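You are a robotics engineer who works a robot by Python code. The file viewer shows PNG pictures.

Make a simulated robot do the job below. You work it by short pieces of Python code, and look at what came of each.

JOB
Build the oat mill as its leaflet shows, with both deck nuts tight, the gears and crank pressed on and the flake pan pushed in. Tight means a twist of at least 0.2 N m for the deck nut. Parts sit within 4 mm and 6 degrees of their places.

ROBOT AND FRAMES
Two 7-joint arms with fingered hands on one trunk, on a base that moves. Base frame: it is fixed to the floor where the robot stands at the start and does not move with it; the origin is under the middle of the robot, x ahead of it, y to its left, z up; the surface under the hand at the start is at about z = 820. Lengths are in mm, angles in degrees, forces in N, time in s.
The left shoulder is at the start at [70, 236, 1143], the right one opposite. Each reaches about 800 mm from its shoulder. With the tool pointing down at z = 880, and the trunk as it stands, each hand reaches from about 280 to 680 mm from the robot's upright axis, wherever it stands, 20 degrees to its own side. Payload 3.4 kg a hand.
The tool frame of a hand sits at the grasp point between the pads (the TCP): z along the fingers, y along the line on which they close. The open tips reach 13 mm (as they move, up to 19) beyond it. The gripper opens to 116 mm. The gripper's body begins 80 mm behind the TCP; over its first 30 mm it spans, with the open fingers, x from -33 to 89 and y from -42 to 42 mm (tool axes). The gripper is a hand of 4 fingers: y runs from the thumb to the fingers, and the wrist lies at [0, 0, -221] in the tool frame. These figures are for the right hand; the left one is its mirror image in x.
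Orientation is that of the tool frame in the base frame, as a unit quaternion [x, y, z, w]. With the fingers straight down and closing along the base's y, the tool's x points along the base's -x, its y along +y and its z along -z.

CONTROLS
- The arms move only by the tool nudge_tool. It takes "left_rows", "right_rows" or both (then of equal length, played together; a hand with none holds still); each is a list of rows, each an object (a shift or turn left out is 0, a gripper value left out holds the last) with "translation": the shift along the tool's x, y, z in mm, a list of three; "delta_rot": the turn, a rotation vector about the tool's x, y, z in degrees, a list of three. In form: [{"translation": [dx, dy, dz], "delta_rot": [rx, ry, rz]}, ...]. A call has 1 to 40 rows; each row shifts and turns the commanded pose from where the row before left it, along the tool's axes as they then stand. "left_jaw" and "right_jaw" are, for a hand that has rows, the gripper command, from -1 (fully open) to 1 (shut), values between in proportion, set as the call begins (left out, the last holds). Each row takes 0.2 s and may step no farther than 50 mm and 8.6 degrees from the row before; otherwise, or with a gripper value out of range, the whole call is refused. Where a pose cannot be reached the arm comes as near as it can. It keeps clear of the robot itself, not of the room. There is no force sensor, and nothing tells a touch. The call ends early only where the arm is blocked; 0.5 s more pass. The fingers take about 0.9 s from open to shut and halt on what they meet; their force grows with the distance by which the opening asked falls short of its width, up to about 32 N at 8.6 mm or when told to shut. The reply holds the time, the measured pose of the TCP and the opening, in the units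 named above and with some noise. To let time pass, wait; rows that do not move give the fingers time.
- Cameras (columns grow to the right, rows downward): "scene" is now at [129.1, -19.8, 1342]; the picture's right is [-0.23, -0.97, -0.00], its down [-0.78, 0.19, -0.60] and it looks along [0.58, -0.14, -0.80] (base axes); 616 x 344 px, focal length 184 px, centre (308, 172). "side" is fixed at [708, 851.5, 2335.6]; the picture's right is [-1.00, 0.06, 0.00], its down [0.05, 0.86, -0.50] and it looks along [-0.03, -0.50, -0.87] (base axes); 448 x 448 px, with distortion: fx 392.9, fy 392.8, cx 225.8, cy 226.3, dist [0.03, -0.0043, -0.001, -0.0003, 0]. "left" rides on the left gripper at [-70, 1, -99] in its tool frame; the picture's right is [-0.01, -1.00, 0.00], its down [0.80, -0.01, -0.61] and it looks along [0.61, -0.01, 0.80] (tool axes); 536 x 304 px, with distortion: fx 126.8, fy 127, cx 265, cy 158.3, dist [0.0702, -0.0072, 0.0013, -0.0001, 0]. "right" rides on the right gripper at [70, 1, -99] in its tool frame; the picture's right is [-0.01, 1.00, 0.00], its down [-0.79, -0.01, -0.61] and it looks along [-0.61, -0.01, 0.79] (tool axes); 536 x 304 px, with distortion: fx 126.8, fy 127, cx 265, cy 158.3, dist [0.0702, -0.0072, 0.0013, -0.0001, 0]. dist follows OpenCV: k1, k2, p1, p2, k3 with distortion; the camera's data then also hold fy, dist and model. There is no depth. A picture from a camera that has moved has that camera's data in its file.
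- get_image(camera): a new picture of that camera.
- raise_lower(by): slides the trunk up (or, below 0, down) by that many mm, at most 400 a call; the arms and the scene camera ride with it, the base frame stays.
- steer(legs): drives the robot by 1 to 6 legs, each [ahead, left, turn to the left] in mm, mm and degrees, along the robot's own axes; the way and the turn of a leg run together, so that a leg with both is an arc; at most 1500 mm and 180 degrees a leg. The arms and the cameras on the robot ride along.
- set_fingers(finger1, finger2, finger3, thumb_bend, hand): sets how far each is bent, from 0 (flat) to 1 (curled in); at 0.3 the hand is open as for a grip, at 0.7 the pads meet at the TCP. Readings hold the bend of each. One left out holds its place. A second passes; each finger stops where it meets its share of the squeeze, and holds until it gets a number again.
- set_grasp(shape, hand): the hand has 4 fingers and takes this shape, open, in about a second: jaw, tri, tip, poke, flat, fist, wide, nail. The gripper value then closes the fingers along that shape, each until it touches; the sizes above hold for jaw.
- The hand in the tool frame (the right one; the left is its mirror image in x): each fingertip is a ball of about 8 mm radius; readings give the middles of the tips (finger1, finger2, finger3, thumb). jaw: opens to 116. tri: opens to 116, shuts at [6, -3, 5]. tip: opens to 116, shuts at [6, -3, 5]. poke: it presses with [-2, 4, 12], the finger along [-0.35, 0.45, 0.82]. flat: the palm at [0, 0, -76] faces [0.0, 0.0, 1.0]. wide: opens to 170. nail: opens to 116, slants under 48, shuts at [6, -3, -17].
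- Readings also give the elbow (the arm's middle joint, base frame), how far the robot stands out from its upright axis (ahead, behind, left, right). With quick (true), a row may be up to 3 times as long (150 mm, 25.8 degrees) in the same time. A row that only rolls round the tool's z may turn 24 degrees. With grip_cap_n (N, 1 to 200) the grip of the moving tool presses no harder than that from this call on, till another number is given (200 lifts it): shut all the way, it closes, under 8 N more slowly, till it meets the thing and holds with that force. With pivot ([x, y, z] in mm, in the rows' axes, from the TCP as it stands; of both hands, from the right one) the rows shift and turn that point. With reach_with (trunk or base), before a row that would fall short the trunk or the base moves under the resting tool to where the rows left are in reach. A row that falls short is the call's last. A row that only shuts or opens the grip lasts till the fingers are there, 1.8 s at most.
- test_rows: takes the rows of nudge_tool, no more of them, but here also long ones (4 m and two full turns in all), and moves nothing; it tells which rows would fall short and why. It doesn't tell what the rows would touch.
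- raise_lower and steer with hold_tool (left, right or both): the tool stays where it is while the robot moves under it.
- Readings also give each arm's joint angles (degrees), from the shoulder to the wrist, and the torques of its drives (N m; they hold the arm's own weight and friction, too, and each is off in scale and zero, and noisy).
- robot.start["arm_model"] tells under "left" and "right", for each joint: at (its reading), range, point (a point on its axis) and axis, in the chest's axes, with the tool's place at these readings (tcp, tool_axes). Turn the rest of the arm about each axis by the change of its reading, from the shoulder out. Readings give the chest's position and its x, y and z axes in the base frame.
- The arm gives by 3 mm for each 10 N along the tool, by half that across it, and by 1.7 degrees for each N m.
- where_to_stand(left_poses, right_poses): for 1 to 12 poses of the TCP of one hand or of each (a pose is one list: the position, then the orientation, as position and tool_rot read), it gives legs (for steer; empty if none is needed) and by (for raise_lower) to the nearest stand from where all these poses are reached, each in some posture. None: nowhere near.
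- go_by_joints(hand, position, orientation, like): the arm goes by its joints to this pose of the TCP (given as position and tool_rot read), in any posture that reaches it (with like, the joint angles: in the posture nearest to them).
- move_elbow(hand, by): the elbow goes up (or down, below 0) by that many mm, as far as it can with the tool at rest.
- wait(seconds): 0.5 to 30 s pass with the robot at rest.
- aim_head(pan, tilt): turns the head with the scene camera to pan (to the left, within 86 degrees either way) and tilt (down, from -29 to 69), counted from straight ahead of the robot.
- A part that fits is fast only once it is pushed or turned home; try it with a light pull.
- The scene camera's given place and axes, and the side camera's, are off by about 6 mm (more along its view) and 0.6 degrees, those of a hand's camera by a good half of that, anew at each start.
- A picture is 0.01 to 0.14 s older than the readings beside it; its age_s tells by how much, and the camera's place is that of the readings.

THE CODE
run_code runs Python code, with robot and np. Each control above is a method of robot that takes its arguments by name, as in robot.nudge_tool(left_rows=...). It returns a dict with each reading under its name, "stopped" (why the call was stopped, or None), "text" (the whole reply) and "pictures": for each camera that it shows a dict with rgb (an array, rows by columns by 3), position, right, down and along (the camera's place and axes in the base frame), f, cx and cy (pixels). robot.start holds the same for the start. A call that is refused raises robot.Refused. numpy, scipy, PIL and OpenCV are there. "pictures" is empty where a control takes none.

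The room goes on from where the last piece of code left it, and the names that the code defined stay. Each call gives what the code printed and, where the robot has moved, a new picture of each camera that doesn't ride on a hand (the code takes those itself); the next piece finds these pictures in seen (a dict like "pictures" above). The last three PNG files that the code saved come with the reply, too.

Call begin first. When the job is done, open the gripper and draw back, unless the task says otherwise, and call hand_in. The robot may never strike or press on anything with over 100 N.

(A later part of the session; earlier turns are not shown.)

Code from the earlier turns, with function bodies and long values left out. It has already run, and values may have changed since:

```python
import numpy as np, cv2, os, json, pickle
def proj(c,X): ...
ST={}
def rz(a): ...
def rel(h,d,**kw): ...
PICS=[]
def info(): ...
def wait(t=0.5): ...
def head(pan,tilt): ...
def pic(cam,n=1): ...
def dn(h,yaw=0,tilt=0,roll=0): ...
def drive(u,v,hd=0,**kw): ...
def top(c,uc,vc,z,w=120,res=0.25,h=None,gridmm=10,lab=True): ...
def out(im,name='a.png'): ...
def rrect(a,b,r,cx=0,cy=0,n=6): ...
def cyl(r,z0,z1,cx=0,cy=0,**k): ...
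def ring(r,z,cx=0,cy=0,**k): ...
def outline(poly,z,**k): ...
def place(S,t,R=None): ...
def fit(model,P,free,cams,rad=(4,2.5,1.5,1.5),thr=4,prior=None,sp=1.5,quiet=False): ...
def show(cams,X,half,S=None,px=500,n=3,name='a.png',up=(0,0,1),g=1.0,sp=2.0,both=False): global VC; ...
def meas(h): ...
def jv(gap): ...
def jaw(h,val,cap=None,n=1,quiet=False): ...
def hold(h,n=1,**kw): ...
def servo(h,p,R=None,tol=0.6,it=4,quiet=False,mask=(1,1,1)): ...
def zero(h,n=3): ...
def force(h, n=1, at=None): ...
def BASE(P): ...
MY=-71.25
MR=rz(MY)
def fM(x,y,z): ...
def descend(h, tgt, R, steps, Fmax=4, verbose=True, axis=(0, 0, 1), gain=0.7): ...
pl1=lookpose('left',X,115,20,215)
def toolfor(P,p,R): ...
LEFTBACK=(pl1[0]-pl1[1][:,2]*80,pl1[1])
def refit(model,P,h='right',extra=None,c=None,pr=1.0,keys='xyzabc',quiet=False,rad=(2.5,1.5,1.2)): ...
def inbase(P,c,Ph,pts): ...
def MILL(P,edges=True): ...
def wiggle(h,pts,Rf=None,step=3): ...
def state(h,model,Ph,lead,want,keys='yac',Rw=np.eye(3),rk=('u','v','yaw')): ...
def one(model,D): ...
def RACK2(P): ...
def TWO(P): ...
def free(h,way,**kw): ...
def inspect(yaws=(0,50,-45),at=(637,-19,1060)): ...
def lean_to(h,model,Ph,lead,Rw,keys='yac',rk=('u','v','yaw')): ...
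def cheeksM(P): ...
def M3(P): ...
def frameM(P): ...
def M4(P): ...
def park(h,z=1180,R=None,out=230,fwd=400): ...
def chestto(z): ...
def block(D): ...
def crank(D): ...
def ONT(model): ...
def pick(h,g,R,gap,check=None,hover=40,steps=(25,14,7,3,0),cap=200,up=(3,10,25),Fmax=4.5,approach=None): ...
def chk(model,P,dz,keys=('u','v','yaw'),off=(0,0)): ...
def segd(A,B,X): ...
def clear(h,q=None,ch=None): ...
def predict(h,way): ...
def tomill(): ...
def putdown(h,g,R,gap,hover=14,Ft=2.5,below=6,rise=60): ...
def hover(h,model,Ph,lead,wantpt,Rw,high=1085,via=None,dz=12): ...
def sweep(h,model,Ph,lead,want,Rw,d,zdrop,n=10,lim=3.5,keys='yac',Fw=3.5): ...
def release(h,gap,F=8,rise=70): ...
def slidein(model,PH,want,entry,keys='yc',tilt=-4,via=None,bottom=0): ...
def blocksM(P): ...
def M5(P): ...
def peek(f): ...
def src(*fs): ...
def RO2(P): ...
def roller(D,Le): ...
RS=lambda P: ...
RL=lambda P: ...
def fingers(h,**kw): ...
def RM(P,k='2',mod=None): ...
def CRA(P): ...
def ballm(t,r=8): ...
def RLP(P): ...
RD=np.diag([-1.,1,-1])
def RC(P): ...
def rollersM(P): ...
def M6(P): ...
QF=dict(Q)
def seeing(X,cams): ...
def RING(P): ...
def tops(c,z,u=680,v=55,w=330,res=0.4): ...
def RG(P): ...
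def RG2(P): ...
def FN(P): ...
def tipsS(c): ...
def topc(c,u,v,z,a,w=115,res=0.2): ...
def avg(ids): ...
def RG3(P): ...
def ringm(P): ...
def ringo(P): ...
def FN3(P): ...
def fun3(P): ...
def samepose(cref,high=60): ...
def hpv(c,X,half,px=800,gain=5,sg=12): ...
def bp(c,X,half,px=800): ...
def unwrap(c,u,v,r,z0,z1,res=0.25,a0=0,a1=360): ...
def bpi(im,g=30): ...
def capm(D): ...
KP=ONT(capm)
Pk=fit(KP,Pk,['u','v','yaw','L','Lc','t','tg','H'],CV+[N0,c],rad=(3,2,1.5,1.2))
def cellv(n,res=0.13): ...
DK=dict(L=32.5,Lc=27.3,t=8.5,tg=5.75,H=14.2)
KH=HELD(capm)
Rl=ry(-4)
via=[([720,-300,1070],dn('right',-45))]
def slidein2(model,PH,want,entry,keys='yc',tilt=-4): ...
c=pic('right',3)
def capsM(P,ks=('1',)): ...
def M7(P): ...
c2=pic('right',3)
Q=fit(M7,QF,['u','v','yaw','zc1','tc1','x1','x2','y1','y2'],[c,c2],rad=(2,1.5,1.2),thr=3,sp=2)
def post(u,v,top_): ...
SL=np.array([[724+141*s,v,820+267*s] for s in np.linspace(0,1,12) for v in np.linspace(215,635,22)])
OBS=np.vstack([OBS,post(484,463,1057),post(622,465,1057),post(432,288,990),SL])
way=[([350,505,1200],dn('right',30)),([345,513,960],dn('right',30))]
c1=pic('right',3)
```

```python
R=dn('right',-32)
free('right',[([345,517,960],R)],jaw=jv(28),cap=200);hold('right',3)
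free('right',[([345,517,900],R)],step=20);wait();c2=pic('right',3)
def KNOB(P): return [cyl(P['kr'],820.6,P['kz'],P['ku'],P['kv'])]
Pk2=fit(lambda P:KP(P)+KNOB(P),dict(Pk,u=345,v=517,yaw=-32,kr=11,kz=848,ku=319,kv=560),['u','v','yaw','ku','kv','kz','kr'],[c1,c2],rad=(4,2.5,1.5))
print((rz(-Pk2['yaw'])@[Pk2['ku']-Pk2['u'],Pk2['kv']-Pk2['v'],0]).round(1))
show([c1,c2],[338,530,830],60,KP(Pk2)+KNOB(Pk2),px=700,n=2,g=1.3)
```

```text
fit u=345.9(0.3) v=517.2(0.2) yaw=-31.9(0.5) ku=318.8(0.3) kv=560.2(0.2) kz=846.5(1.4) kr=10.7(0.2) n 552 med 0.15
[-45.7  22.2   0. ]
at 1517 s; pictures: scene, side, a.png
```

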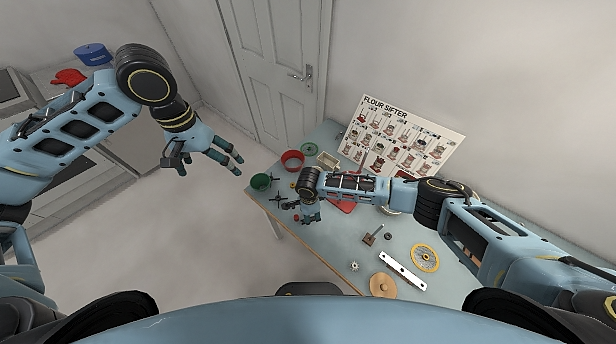

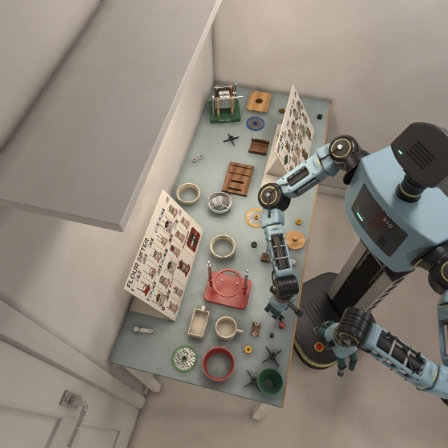

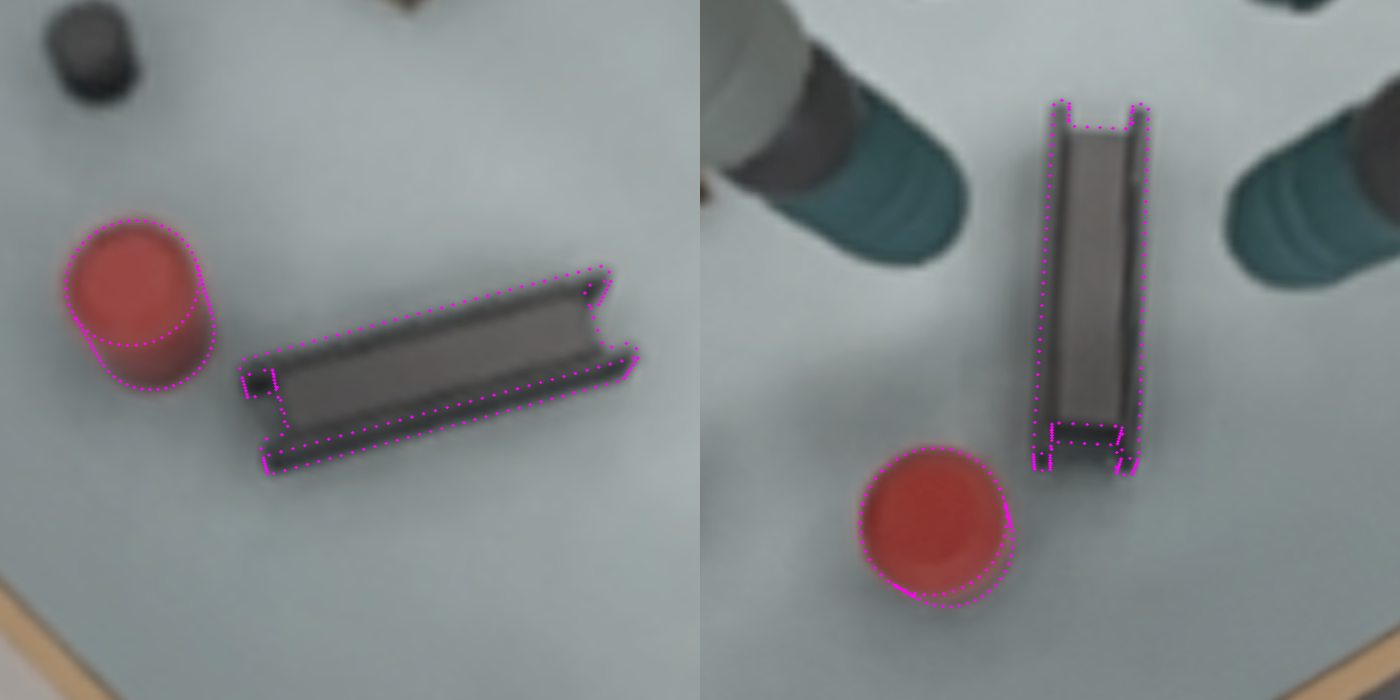

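```python
R=dn('right',Pk2['yaw']);g=np.array([Pk2['u'],Pk2['v'],835.8])+rz(Pk2['yaw'])@[0.5,0,0]
servo('right',g+[0,0,38],R,tol=1.0);zero('right')
ok=descend('right',g,R,[26,17,10,5,2,0],Fmax=4.5,verbose=False);assert ok
m=servo('right',g,R,tol=0.6,it=3);print(force('right'))
c=pic('right',2);Q=fit(KP,Pk2,['u','v','yaw'],[c],rad=(3,2,1.5),prior=dict(yaw=1))
jaw('right',jv(23),cap=200,n=2,quiet=True);jaw('right',1,cap=7,n=3);jaw('right',1,cap=25,n=2);print(force('right'))
m=meas('right');print(descend('right',m[0],R,[3,10,25,40],Fmax=8,verbose=False))
PH=dict(DK,x=0.5,y=0,z=m[0][2]-820.6,a=0,b=0,c=0,R0=RD);print(PH['z'])
c=pic('right',2);PH=refit(KH,PH,c=c,keys='xyzabc')
show([c],c['tcp'][0]+[0,0,-15],70,place(KH(PH),*c['tcp'])+KNOB(Pk2),px=700,n=1,g=1.4)
```

```text
servo right [345.9 516.7 873.9] e [ 0.4  0.2 -0.1] [-0.1  0.2  0.2] n 1
servo right [346.5 516.4 835.9] e [-0.2  0.5 -0.1] [-0.  -0.3 -0. ] n 0
[ 0.7 -0.8  3.3]
fit u=346.5(0.3) v=516.8(0.2) yaw=-31.7(0.3) n 166 med 0.17
right jaw 1 gap 12.9 tips [[18.8, 14.9, 5.3], [-19.4, 15.5, 3.9], [-18.8, -14.0, 4.3], [18.8, -13.7, 5.3]]
right jaw 1 gap 13.2 tips [[19.1, 13.7, 5.1], [-18.7, 13.7, 4.1], [-19.1, -12.9, 4.3], [19.4, -12.6, 3.7]]
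[0.4 0.2 2. ]
True
15.132628902937086
fit x=0.4(0.7) y=1.2(0.4) z=13.4(1.2) a=0.3(1.6) b=3.9(1.7) c=0.5(0.4) n 113 med 0.16
at 1530 s; pictures: scene, side, a.png
```

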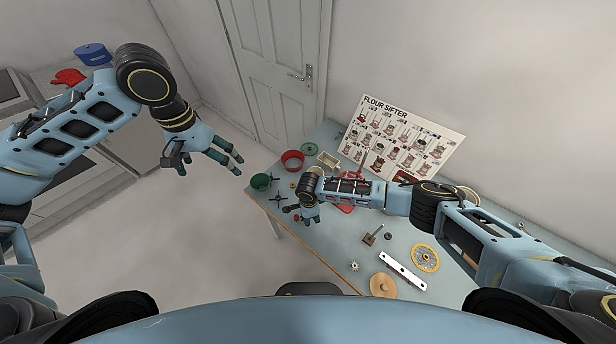

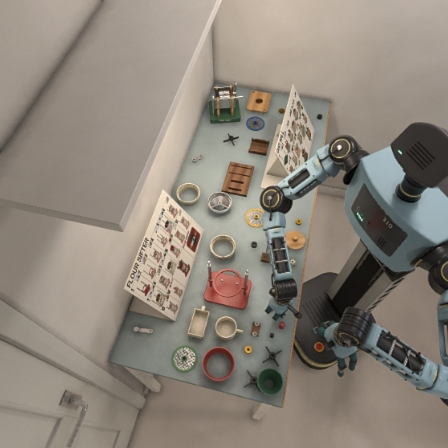

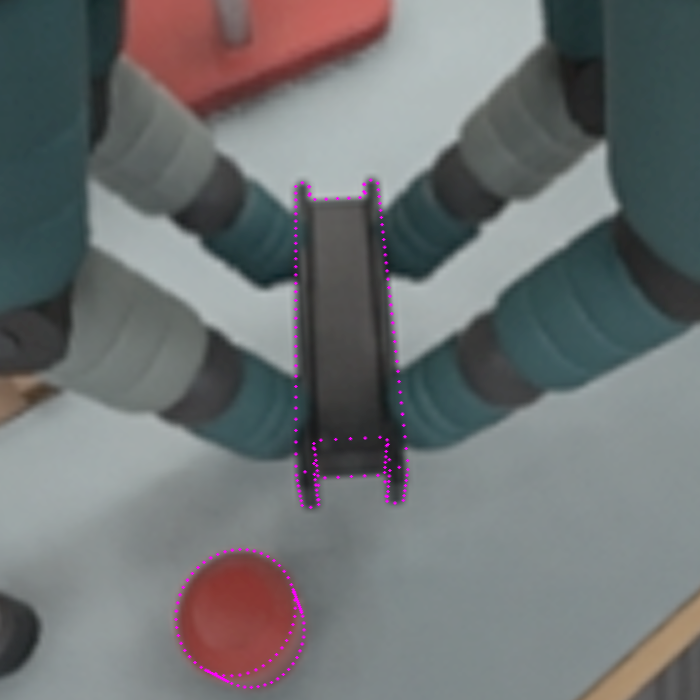

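```python
way=[([350,505,1000],R),([350,490,1200],dn('right',10))];predict('right',way);free('right',way)
park('right',1200);drive(60,-150,40);drive(197,-216,40);head(-45,55);info()
print(pl1,LEFTBACK)
way=[(np.array([430,180,1230.]),None),LEFTBACK];
try: predict('left',way)
except Exception as e: print(e)
```

```text
predict True [  80.   22.  -70.  110.   87. -108.   26.] {'up': 165, 'el': 150, 'fore': 100, 'hand': 94, 'cam': 194, 'wall': 353}
base [  55.5 -157.6   40. ]
base [ 196.6 -216.7   39.6]
base [ 196.6 -216.7   39.6] chest z 1373.9 travel [-881.0, 59.0] t 1542.7
left [ 352.   223.2 1196.4] z [-0.004, -0.002, -1.0] x [0.77, 0.639, -0.004] elbow [  63.9  281.1 1335.1] q [69.5, 62.5, -58.6, 122.3, 88.9, -106.1, -32.9] gap 116.2 jaw
right [ 652.7 -131.2 1200.7] z [-0.002, -0.001, -1.0] x [-0.772, -0.636, 0.002] elbow [ 667.3 -429.9 1358.3] q [79.8, 62.0, -69.7, 121.0, 91.7, -102.0, -31.3] gap 13.5 jaw
(array([ 597. ,   57.6, 1117.8]), array([[ 0.2, -0.9,  0.3],
       [-0.5, -0.4, -0.7],
       [ 0.8,  0. , -0.6]])) (array([ 570.4,  116.9, 1164.5]), array([[ 0.2, -0.9,  0.3],
       [-0.5, -0.4, -0.7],
       [ 0.8,  0. , -0.6]]))
predict True [  56.   28.  -51.   77.  106.  -81. -158.] {'up': 295, 'el': 280, 'fore': 244, 'hand': 222, 'cam': 178, 'wall': 653}
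at 1543 s; pictures: scene, side
```

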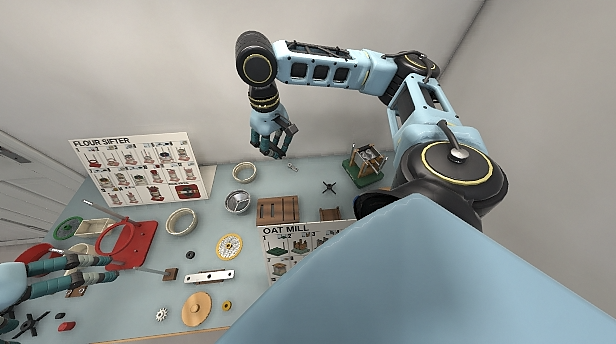

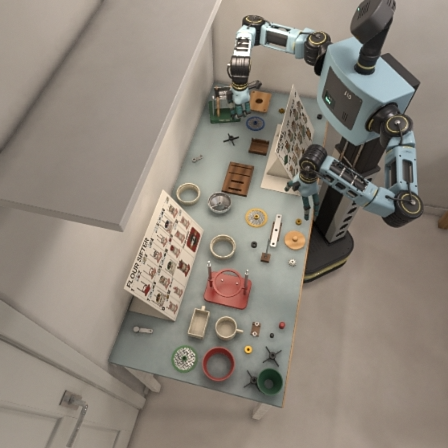

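```python
free('left',way)
free('right',[([645,-60,1100],dn('right',0))])
HV=inspect(yaws=(0,40))
PH.update(z=15,b=0)
PH=fit(KH,PH,list('xyzabc'),HV,rad=(2.5,1.5,1.2),prior={k:2 for k in 'xyzabc'})
show(HV,[0,0,8],45,KH(PH),px=640,n=3,up=(0,0,-1),g=1.4)
```

```text
fit x=0.2(0.3) y=0.9(0.3) z=14.0(0.3) a=-0.1(1.2) b=0.8(0.7) c=0.1(0.4) n 429 med 0.25
at 1555 s; pictures: scene, side, a.png
```

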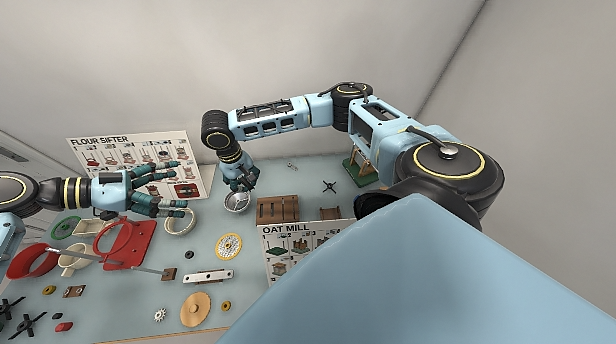

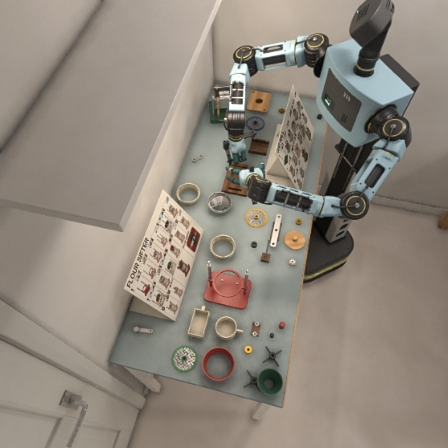

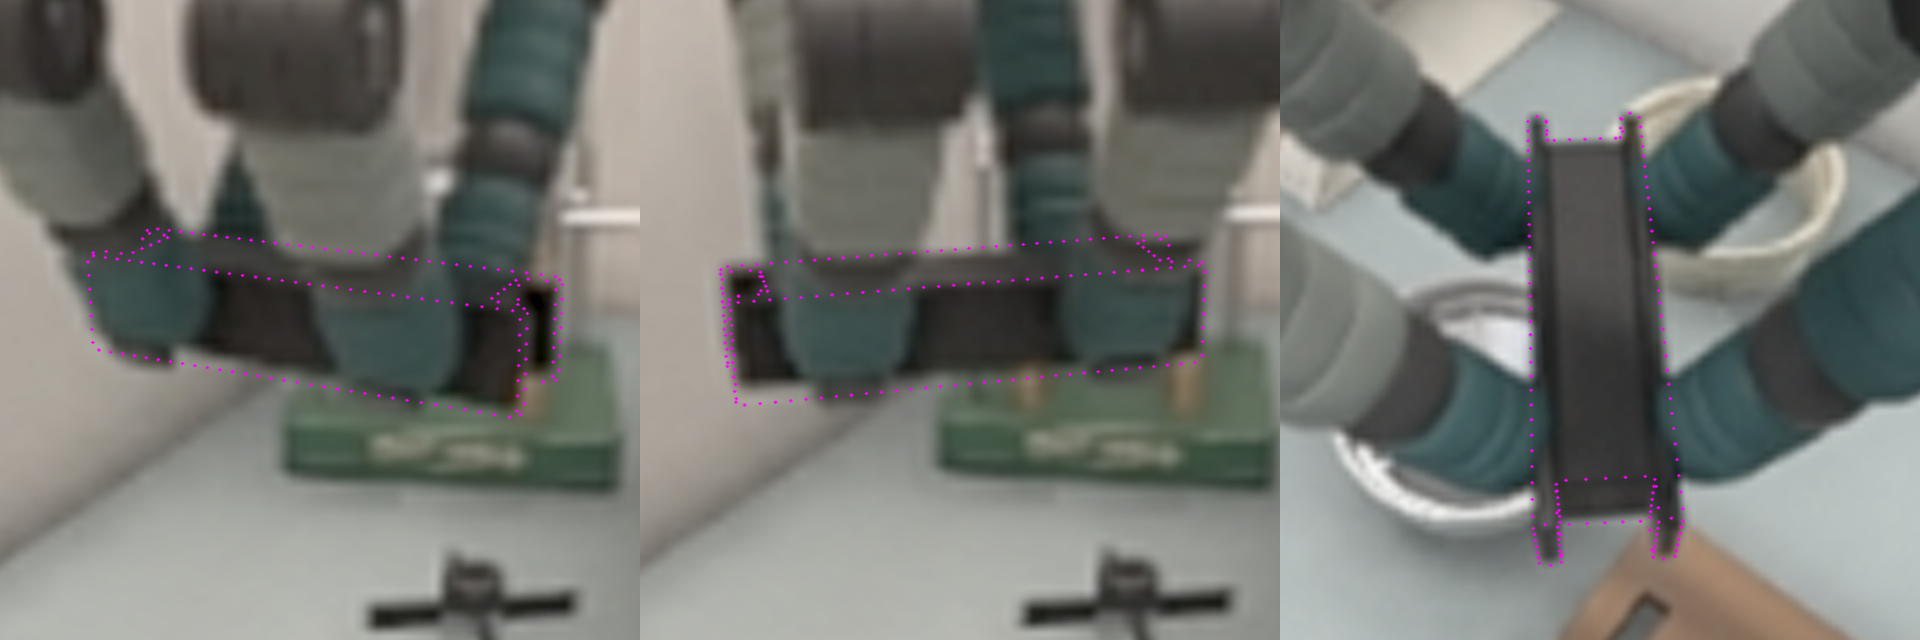

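```python
PH=fit(KH,dict(PH,H=12.5,z=13),list('xyzabc')+['H'],HV,rad=(2.5,1.5,1.2),prior={k:2 for k in 'xyzabc'})
DK['H']=round(PH['H'],1);QF['zc1']=95.6;STATIC=frameM(QF)+blocksM(QF)+rollersM(QF)+capsM(QF)
want=np.array([0.0,-36.2,96.0])
tg,Rt=toolfor(PH,fM(*(want+[0.9,0,22.3])),MR@Rl);predict('right',via+[(tg,Rt)])
hover('right',KH,PH,(0,0,0),want+[0.9,0,24],Rl,high=1060,via=via)
e,F,PH,c=state('right',KH,PH,(0,0,0),want,keys='yc',Rw=Rl)
assert np.abs(e[:2]).max()<4
ok,PH,c=slidein2(KH,PH,want,14.3);print(ok,PH)
show([c],fM(0,-36,105),55,None,px=800,n=1,g=1.3)
```

```text
fit x=0.0(0.2) y=0.9(0.2) z=12.4(0.3) a=-0.2(1.1) b=-0.2(0.5) c=0.0(0.4) H=12.3(0.4) n 431 med 0.18
predict True [ 54. 106. -95.  97.  92. -51.  12.] {'up': 198, 'el': 216, 'fore': 212, 'hand': 130, 'cam': 107, 'wall': 70}
 e [ 1.7 -1.3 24.4] rot [0.1 0.2 0.2] F [ 0.2 -0.  -0.2] cmd-meas [ 0.2  1.5 -1.6]
 s 19.3 e [ 1.2  0.2 20.8] rot [ 0.1  0.2 -0. ] F [-0.  -0.3  1.7]
 s 19.3 e [ 1.2 -0.6 18.7] rot [-0.1 -0.3  0.3] F [0.4 0.  0. ]
 s 19.3 e [-1.1 -0.3 19.3] rot [-0.1  0.1 -0.4] F [ 0.3 -0.1 -0.7]
 s 19.3 e [-0.9  0.1 19.4] rot [-0.1  0.  -0.5] F [ 0.1 -0.2  0.2]
 s 19.3 e [ 0.1  0.1 18.8] rot [-0.2  0.1  0.1] F [ 0.1 -0.4  0.6]
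 s 16.8 e [ 0.1 -0.4 17.5] rot [ 0.2 -0.1  0.3] F [-0.1 -0.5  1.7]
 s 15.3 e [ 0.6  0.  14.8] rot [ 0.2 -0.1  0.3] F [-0.3 -0.5  1.4]
 s 13.8 e [-1.1 -0.1 13.1] rot [ 0.1 -0.1 -0.4] F [-0.3 -0.1  0.3]
 s 12.3 e [-0.9 -0.  12.8] rot [-0.  -0.   0.2] F [-0.4 -0.3 -0.2]
 s 11.100000000000001 e [-0.9  0.5 11.1] rot [-0.1 -0.  -0.4] F [-2.  -0.6  2.1]
 s 10.100000000000001 e [-0.7  0.3 10.7] rot [-0.  -0.  -0.3] F [-2.4 -0.2  2.3]
 e [ 0.3  0.3 10.7] rot [-0.  -0.  -0.2] F [-2.4 -0.2  2.3] cmd-meas [ 0.9  0.3 -2.6]
 s 8.5 e [ 0.3 -0.8  9.2] rot [0.  0.1 0.4] F [-1.8 -0.1  1.9]
 s 7 e [-0.2 -0.7  8.8] rot [0.1 0.2 0.6] F [-2.3  0.1  4.2]
 force stop
True {'L': 32.5, 'Lc': 27.3, 't': 8.5, 'tg': 5.75, 'H': 12.347442407208156, 'x': 0.008457581636773282, 'y': 0.6261465639772184, 'z': 12.386763886057809, 'a': -0.2096253468718886, 'b': -0.16522312332541378, 'c': -0.7717840585706598, 'R0': array([[-1.,  0.,  0.],
       [ 0.,  1.,  0.],
       [ 0.,  0., -1.]])}
at 1572 s; pictures: scene, side, a.png
```

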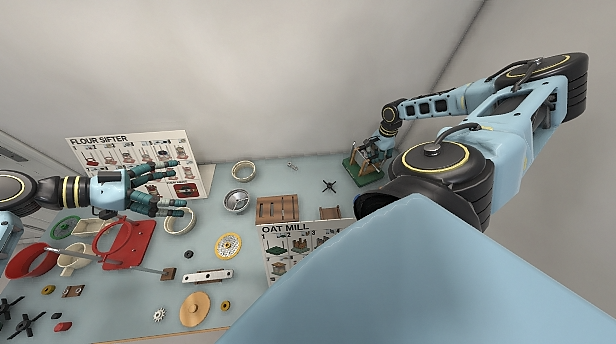

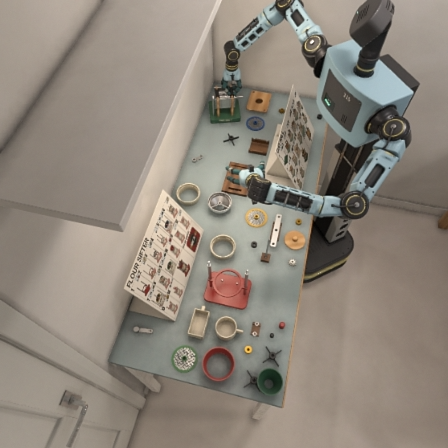

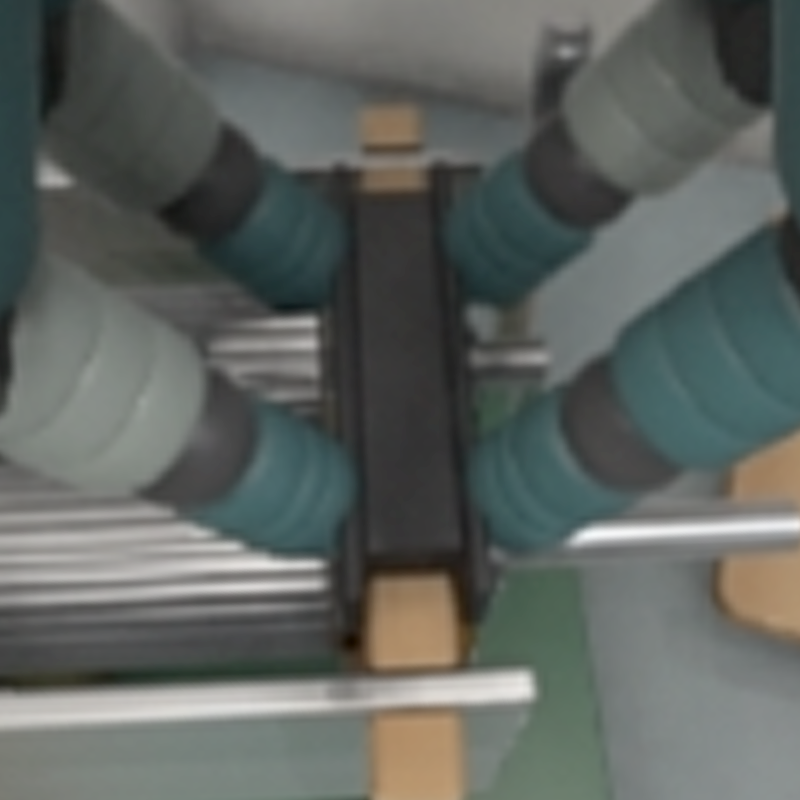

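```python
wiggle('right',[(-0.7,0,1.0)]);print(force('right')@MR)
jaw('right',jv(24),cap=200,n=2)
m=meas('right');descend('right',m[0],m[1],[6,16,32],Fmax=8,verbose=False);rel('right',(0,0,15));jaw('right',-1,n=2,quiet=True)
c=pic('right',3)
free('right',[(fM(0,-50,180),dn('right',MY+30)),(fM(0,-75,165),dn('right',MY+90))]);wait();c2=pic('right',3)
def M7(P): return BASE(P)+place(frameM(P)+blocksM(P)+rollersM(P)+capsM(P,'12'),(P['u'],P['v'],P['zt']),rz(P['yaw']))
QF['zc2']=96
Q=fit(M7,QF,['u','v','yaw','zc1','zc2','tc2','x1','x2','y1','y2'],[c,c2],rad=(2.5,1.5,1.2),thr=3,sp=2)
show([c,c2],fM(0,-25,100),65,M7(Q),px=800,n=2,g=1.3,both=True)
```

```text
[-1.5  0.2  1.2]
right jaw 0.59 gap 22.4 tips [[18.4, 18.2, 3.8], [-19.4, 19.2, 2.5], [-19.1, -16.5, 3.8], [18.4, -19.3, 4.6]]
fit u=804.2(0.1) v=-499.1(0.1) yaw=-71.0(0.1) zc1=96.6(0.4) zc2=96.9(0.4) tc2=-1.4(1.2) x1=-0.3(0.2) x2=0.3(0.2) y1=35.8(0.2) y2=-36.6(0.2) n 3322 med 0.23
at 1582 s; pictures: scene, side, a.png
```

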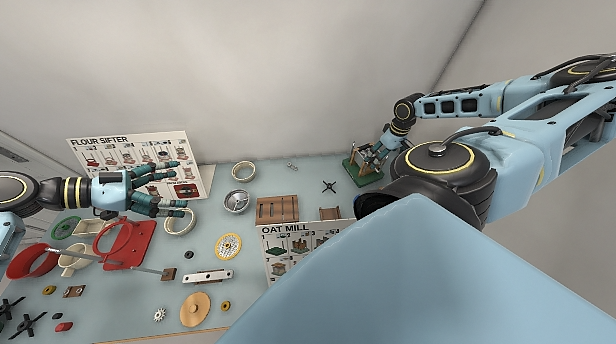

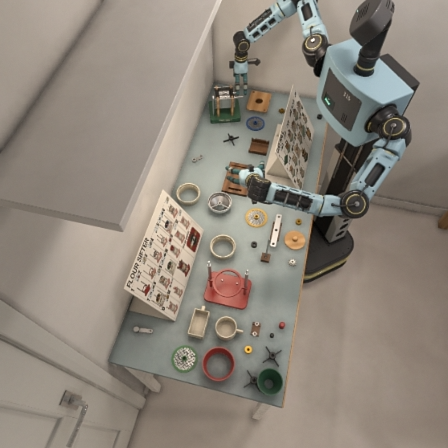

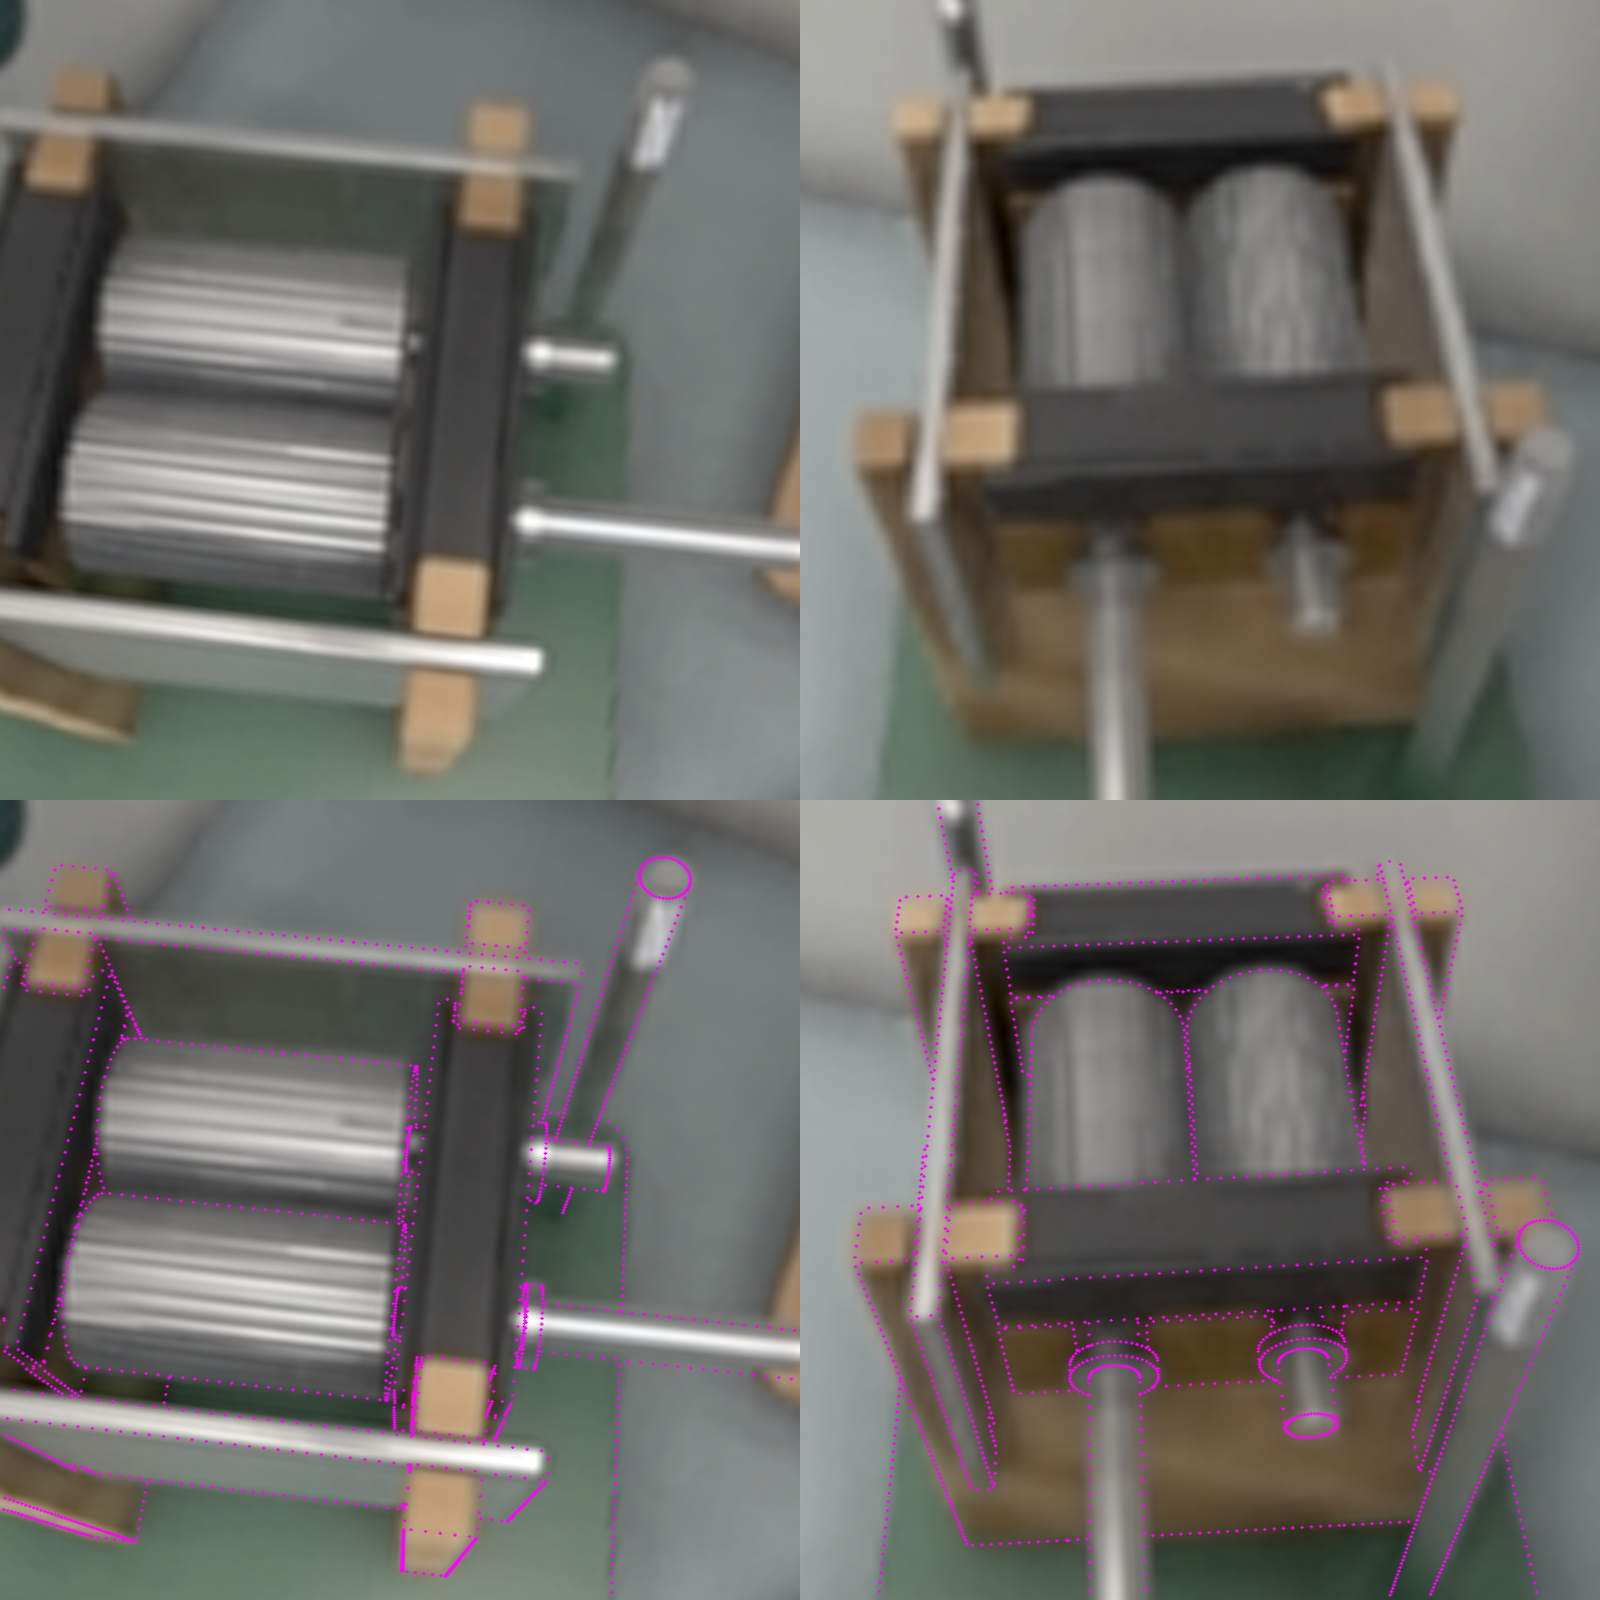

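```python
QF.update(zc1=96.4,zc2=96.6,tc2=0,x1=-0.3,x2=0.1,y1=35.8,y2=-36.4)
STATIC=frameM(QF)+blocksM(QF)+rollersM(QF)+capsM(QF,'12')
DV=[]
for pp,yw,tl in (([665,-600,985],10,0),([650,-590,940],-60,0),([640,-570,935],-95,0),([690,-612,940],0,0)):
    way=[(pp,dn('right',yw))];predict('right',way)
    free('right',way,step=25);wait();DV.append(pic('right',3));print(clear('right'),ST['right_joint angles'])
show(DV,[637,-618,835],105,None,px=800,n=2)
```

```text
predict True [  61.  127. -111.  106.   98.  -43.  -88.] {'up': 232, 'el': 280, 'fore': 202, 'hand': 173, 'cam': 144, 'wall': 38}
{'up': 234, 'el': 290, 'fore': 200, 'hand': 171, 'cam': 143, 'wall': 36} [62.4, 126.9, -112.3, 105.7, 96.7, -42.8, -87.5]
predict True [  59.  120. -118.  104.   96.  -33.  -13.] {'up': 234, 'el': 277, 'fore': 169, 'hand': 155, 'cam': 115, 'wall': 37}
{'up': 233, 'el': 276, 'fore': 169, 'hand': 155, 'cam': 131, 'wall': 43} [59.4, 119.6, -118.4, 103.9, 95.6, -33.7, -13.3]
predict True [  56.  119. -118.  108.   90.  -31.   29.] {'up': 233, 'el': 277, 'fore': 151, 'hand': 137, 'cam': 136, 'wall': 43}
{'up': 230, 'el': 279, 'fore': 149, 'hand': 134, 'cam': 159, 'wall': 45} [55.7, 119.5, -117.2, 108.9, 89.7, -30.6, 29.6]
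predict True [  67.  117. -120.   93.  102.  -40.  -82.] {'up': 230, 'el': 256, 'fore': 157, 'hand': 143, 'cam': 134, 'wall': 42}
{'up': 235, 'el': 257, 'fore': 198, 'hand': 200, 'cam': 166, 'wall': 43} [67.8, 116.2, -121.2, 92.7, 102.3, -39.0, -82.5]
at 1593 s; pictures: scene, side, a.png
```

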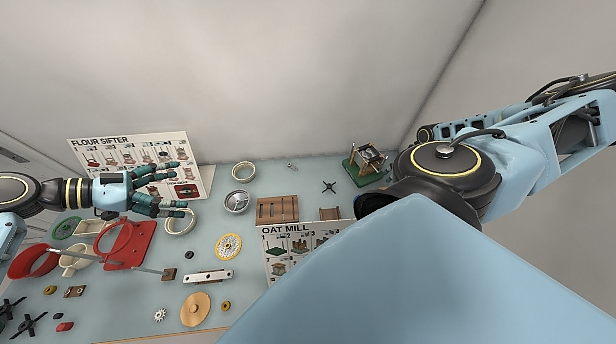

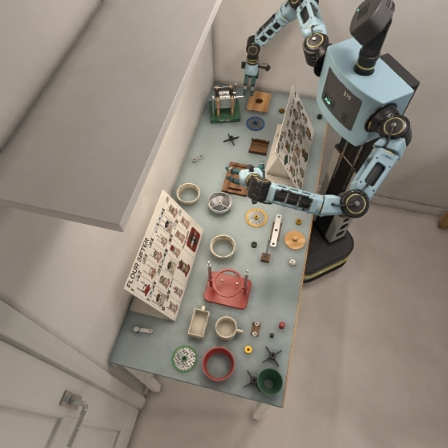

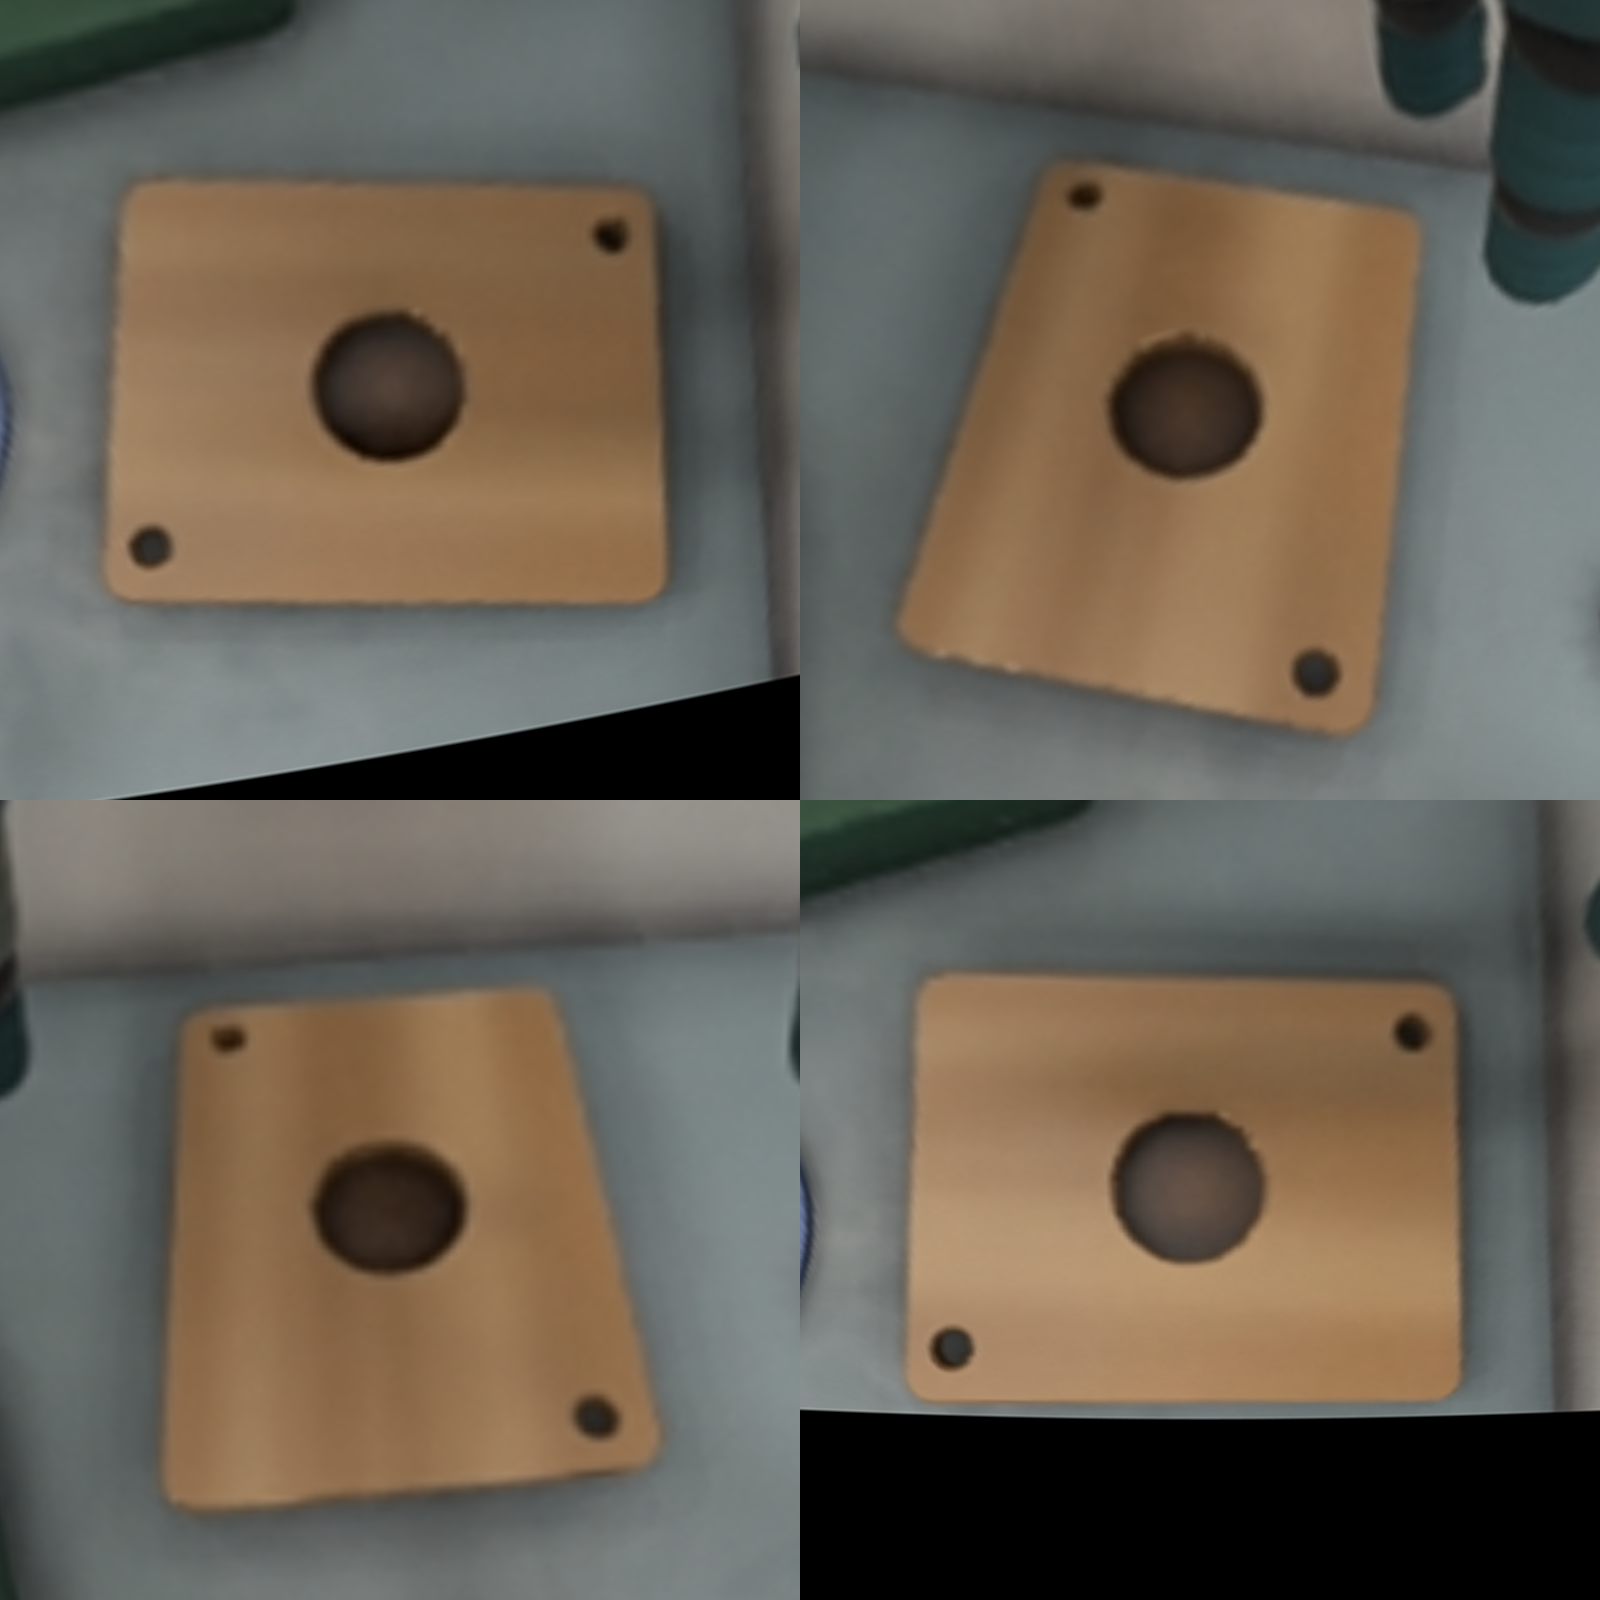

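```python
def decktop(D):
    return [outline(rrect(D['A'],D['B'],D['rc']),0),ring(D['rh'],0),ring(D['rr'],0,D['hx'],-D['hy']),ring(D['rr'],0,-D['hx'],D['hy'])]
Pd=dict(u=637,v=-618,z=838,yaw=0,A=55,B=72,rc=7,rh=20,rr=5,hx=42,hy=60)
Pd=fit(ONT(decktop),Pd,['u','v','z','yaw'],DV,rad=(6,4,2.5))
Pd=fit(ONT(decktop),Pd,['u','v','z','yaw','A','B','rc','rh','rr','hx','hy'],DV,rad=(3,2,1.5,1.2))
cand=[]
for i,c in enumerate(PICS):
    if c['rgb'].shape[1]!=536: continue
    d=np.array([637,-618,835])-c['position'];n=np.linalg.norm(d)
    if n<420 and d@c['along']>50:
        uv=proj(c,np.array([[637,-618,835.]]))[0]
        if 15<uv[0]<520 and 15<uv[1]<210 and not(130<uv[0]<400 and uv[1]>110): cand.append((round(np.degrees(np.arcsin(-d[2]/n))),int(n),i))
cand=sorted(cand);print(cand[:12])
show([PICS[cand[k][2]] for k in (0,3,8)],[637,-618,835],95,None,px=660,n=3,name='b.png')
show(DV,[637,-618,835],95,ONT(decktop)(Pd),px=700,n=2)
```

```text
fit u=640.4(0.1) v=-615.4(0.1) z=836.5(0.2) yaw=-0.4(0.1) n 1852 med 0.23
fit u=640.4(0.1) v=-614.9(0.1) z=837.7(0.4) yaw=-0.2(0.1) A=55.0(0.1) B=71.0(0.1) rc=8.6(0.8) rh=19.8(0.1) rr=5.0(0.1) hx=41.7(0.2) hy=59.6(0.2) n 1810 med 0.16
[(18, 336, 786), (18, 336, 787), (18, 336, 788), (18, 337, 785), (18, 338, 782), (18, 338, 783), (18, 338, 784), (18, 340, 771), (18, 343, 770), (18, 344, 797), (18, 346, 809), (19, 343, 769)]
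at 1593 s; pictures: b.png, a.png
```

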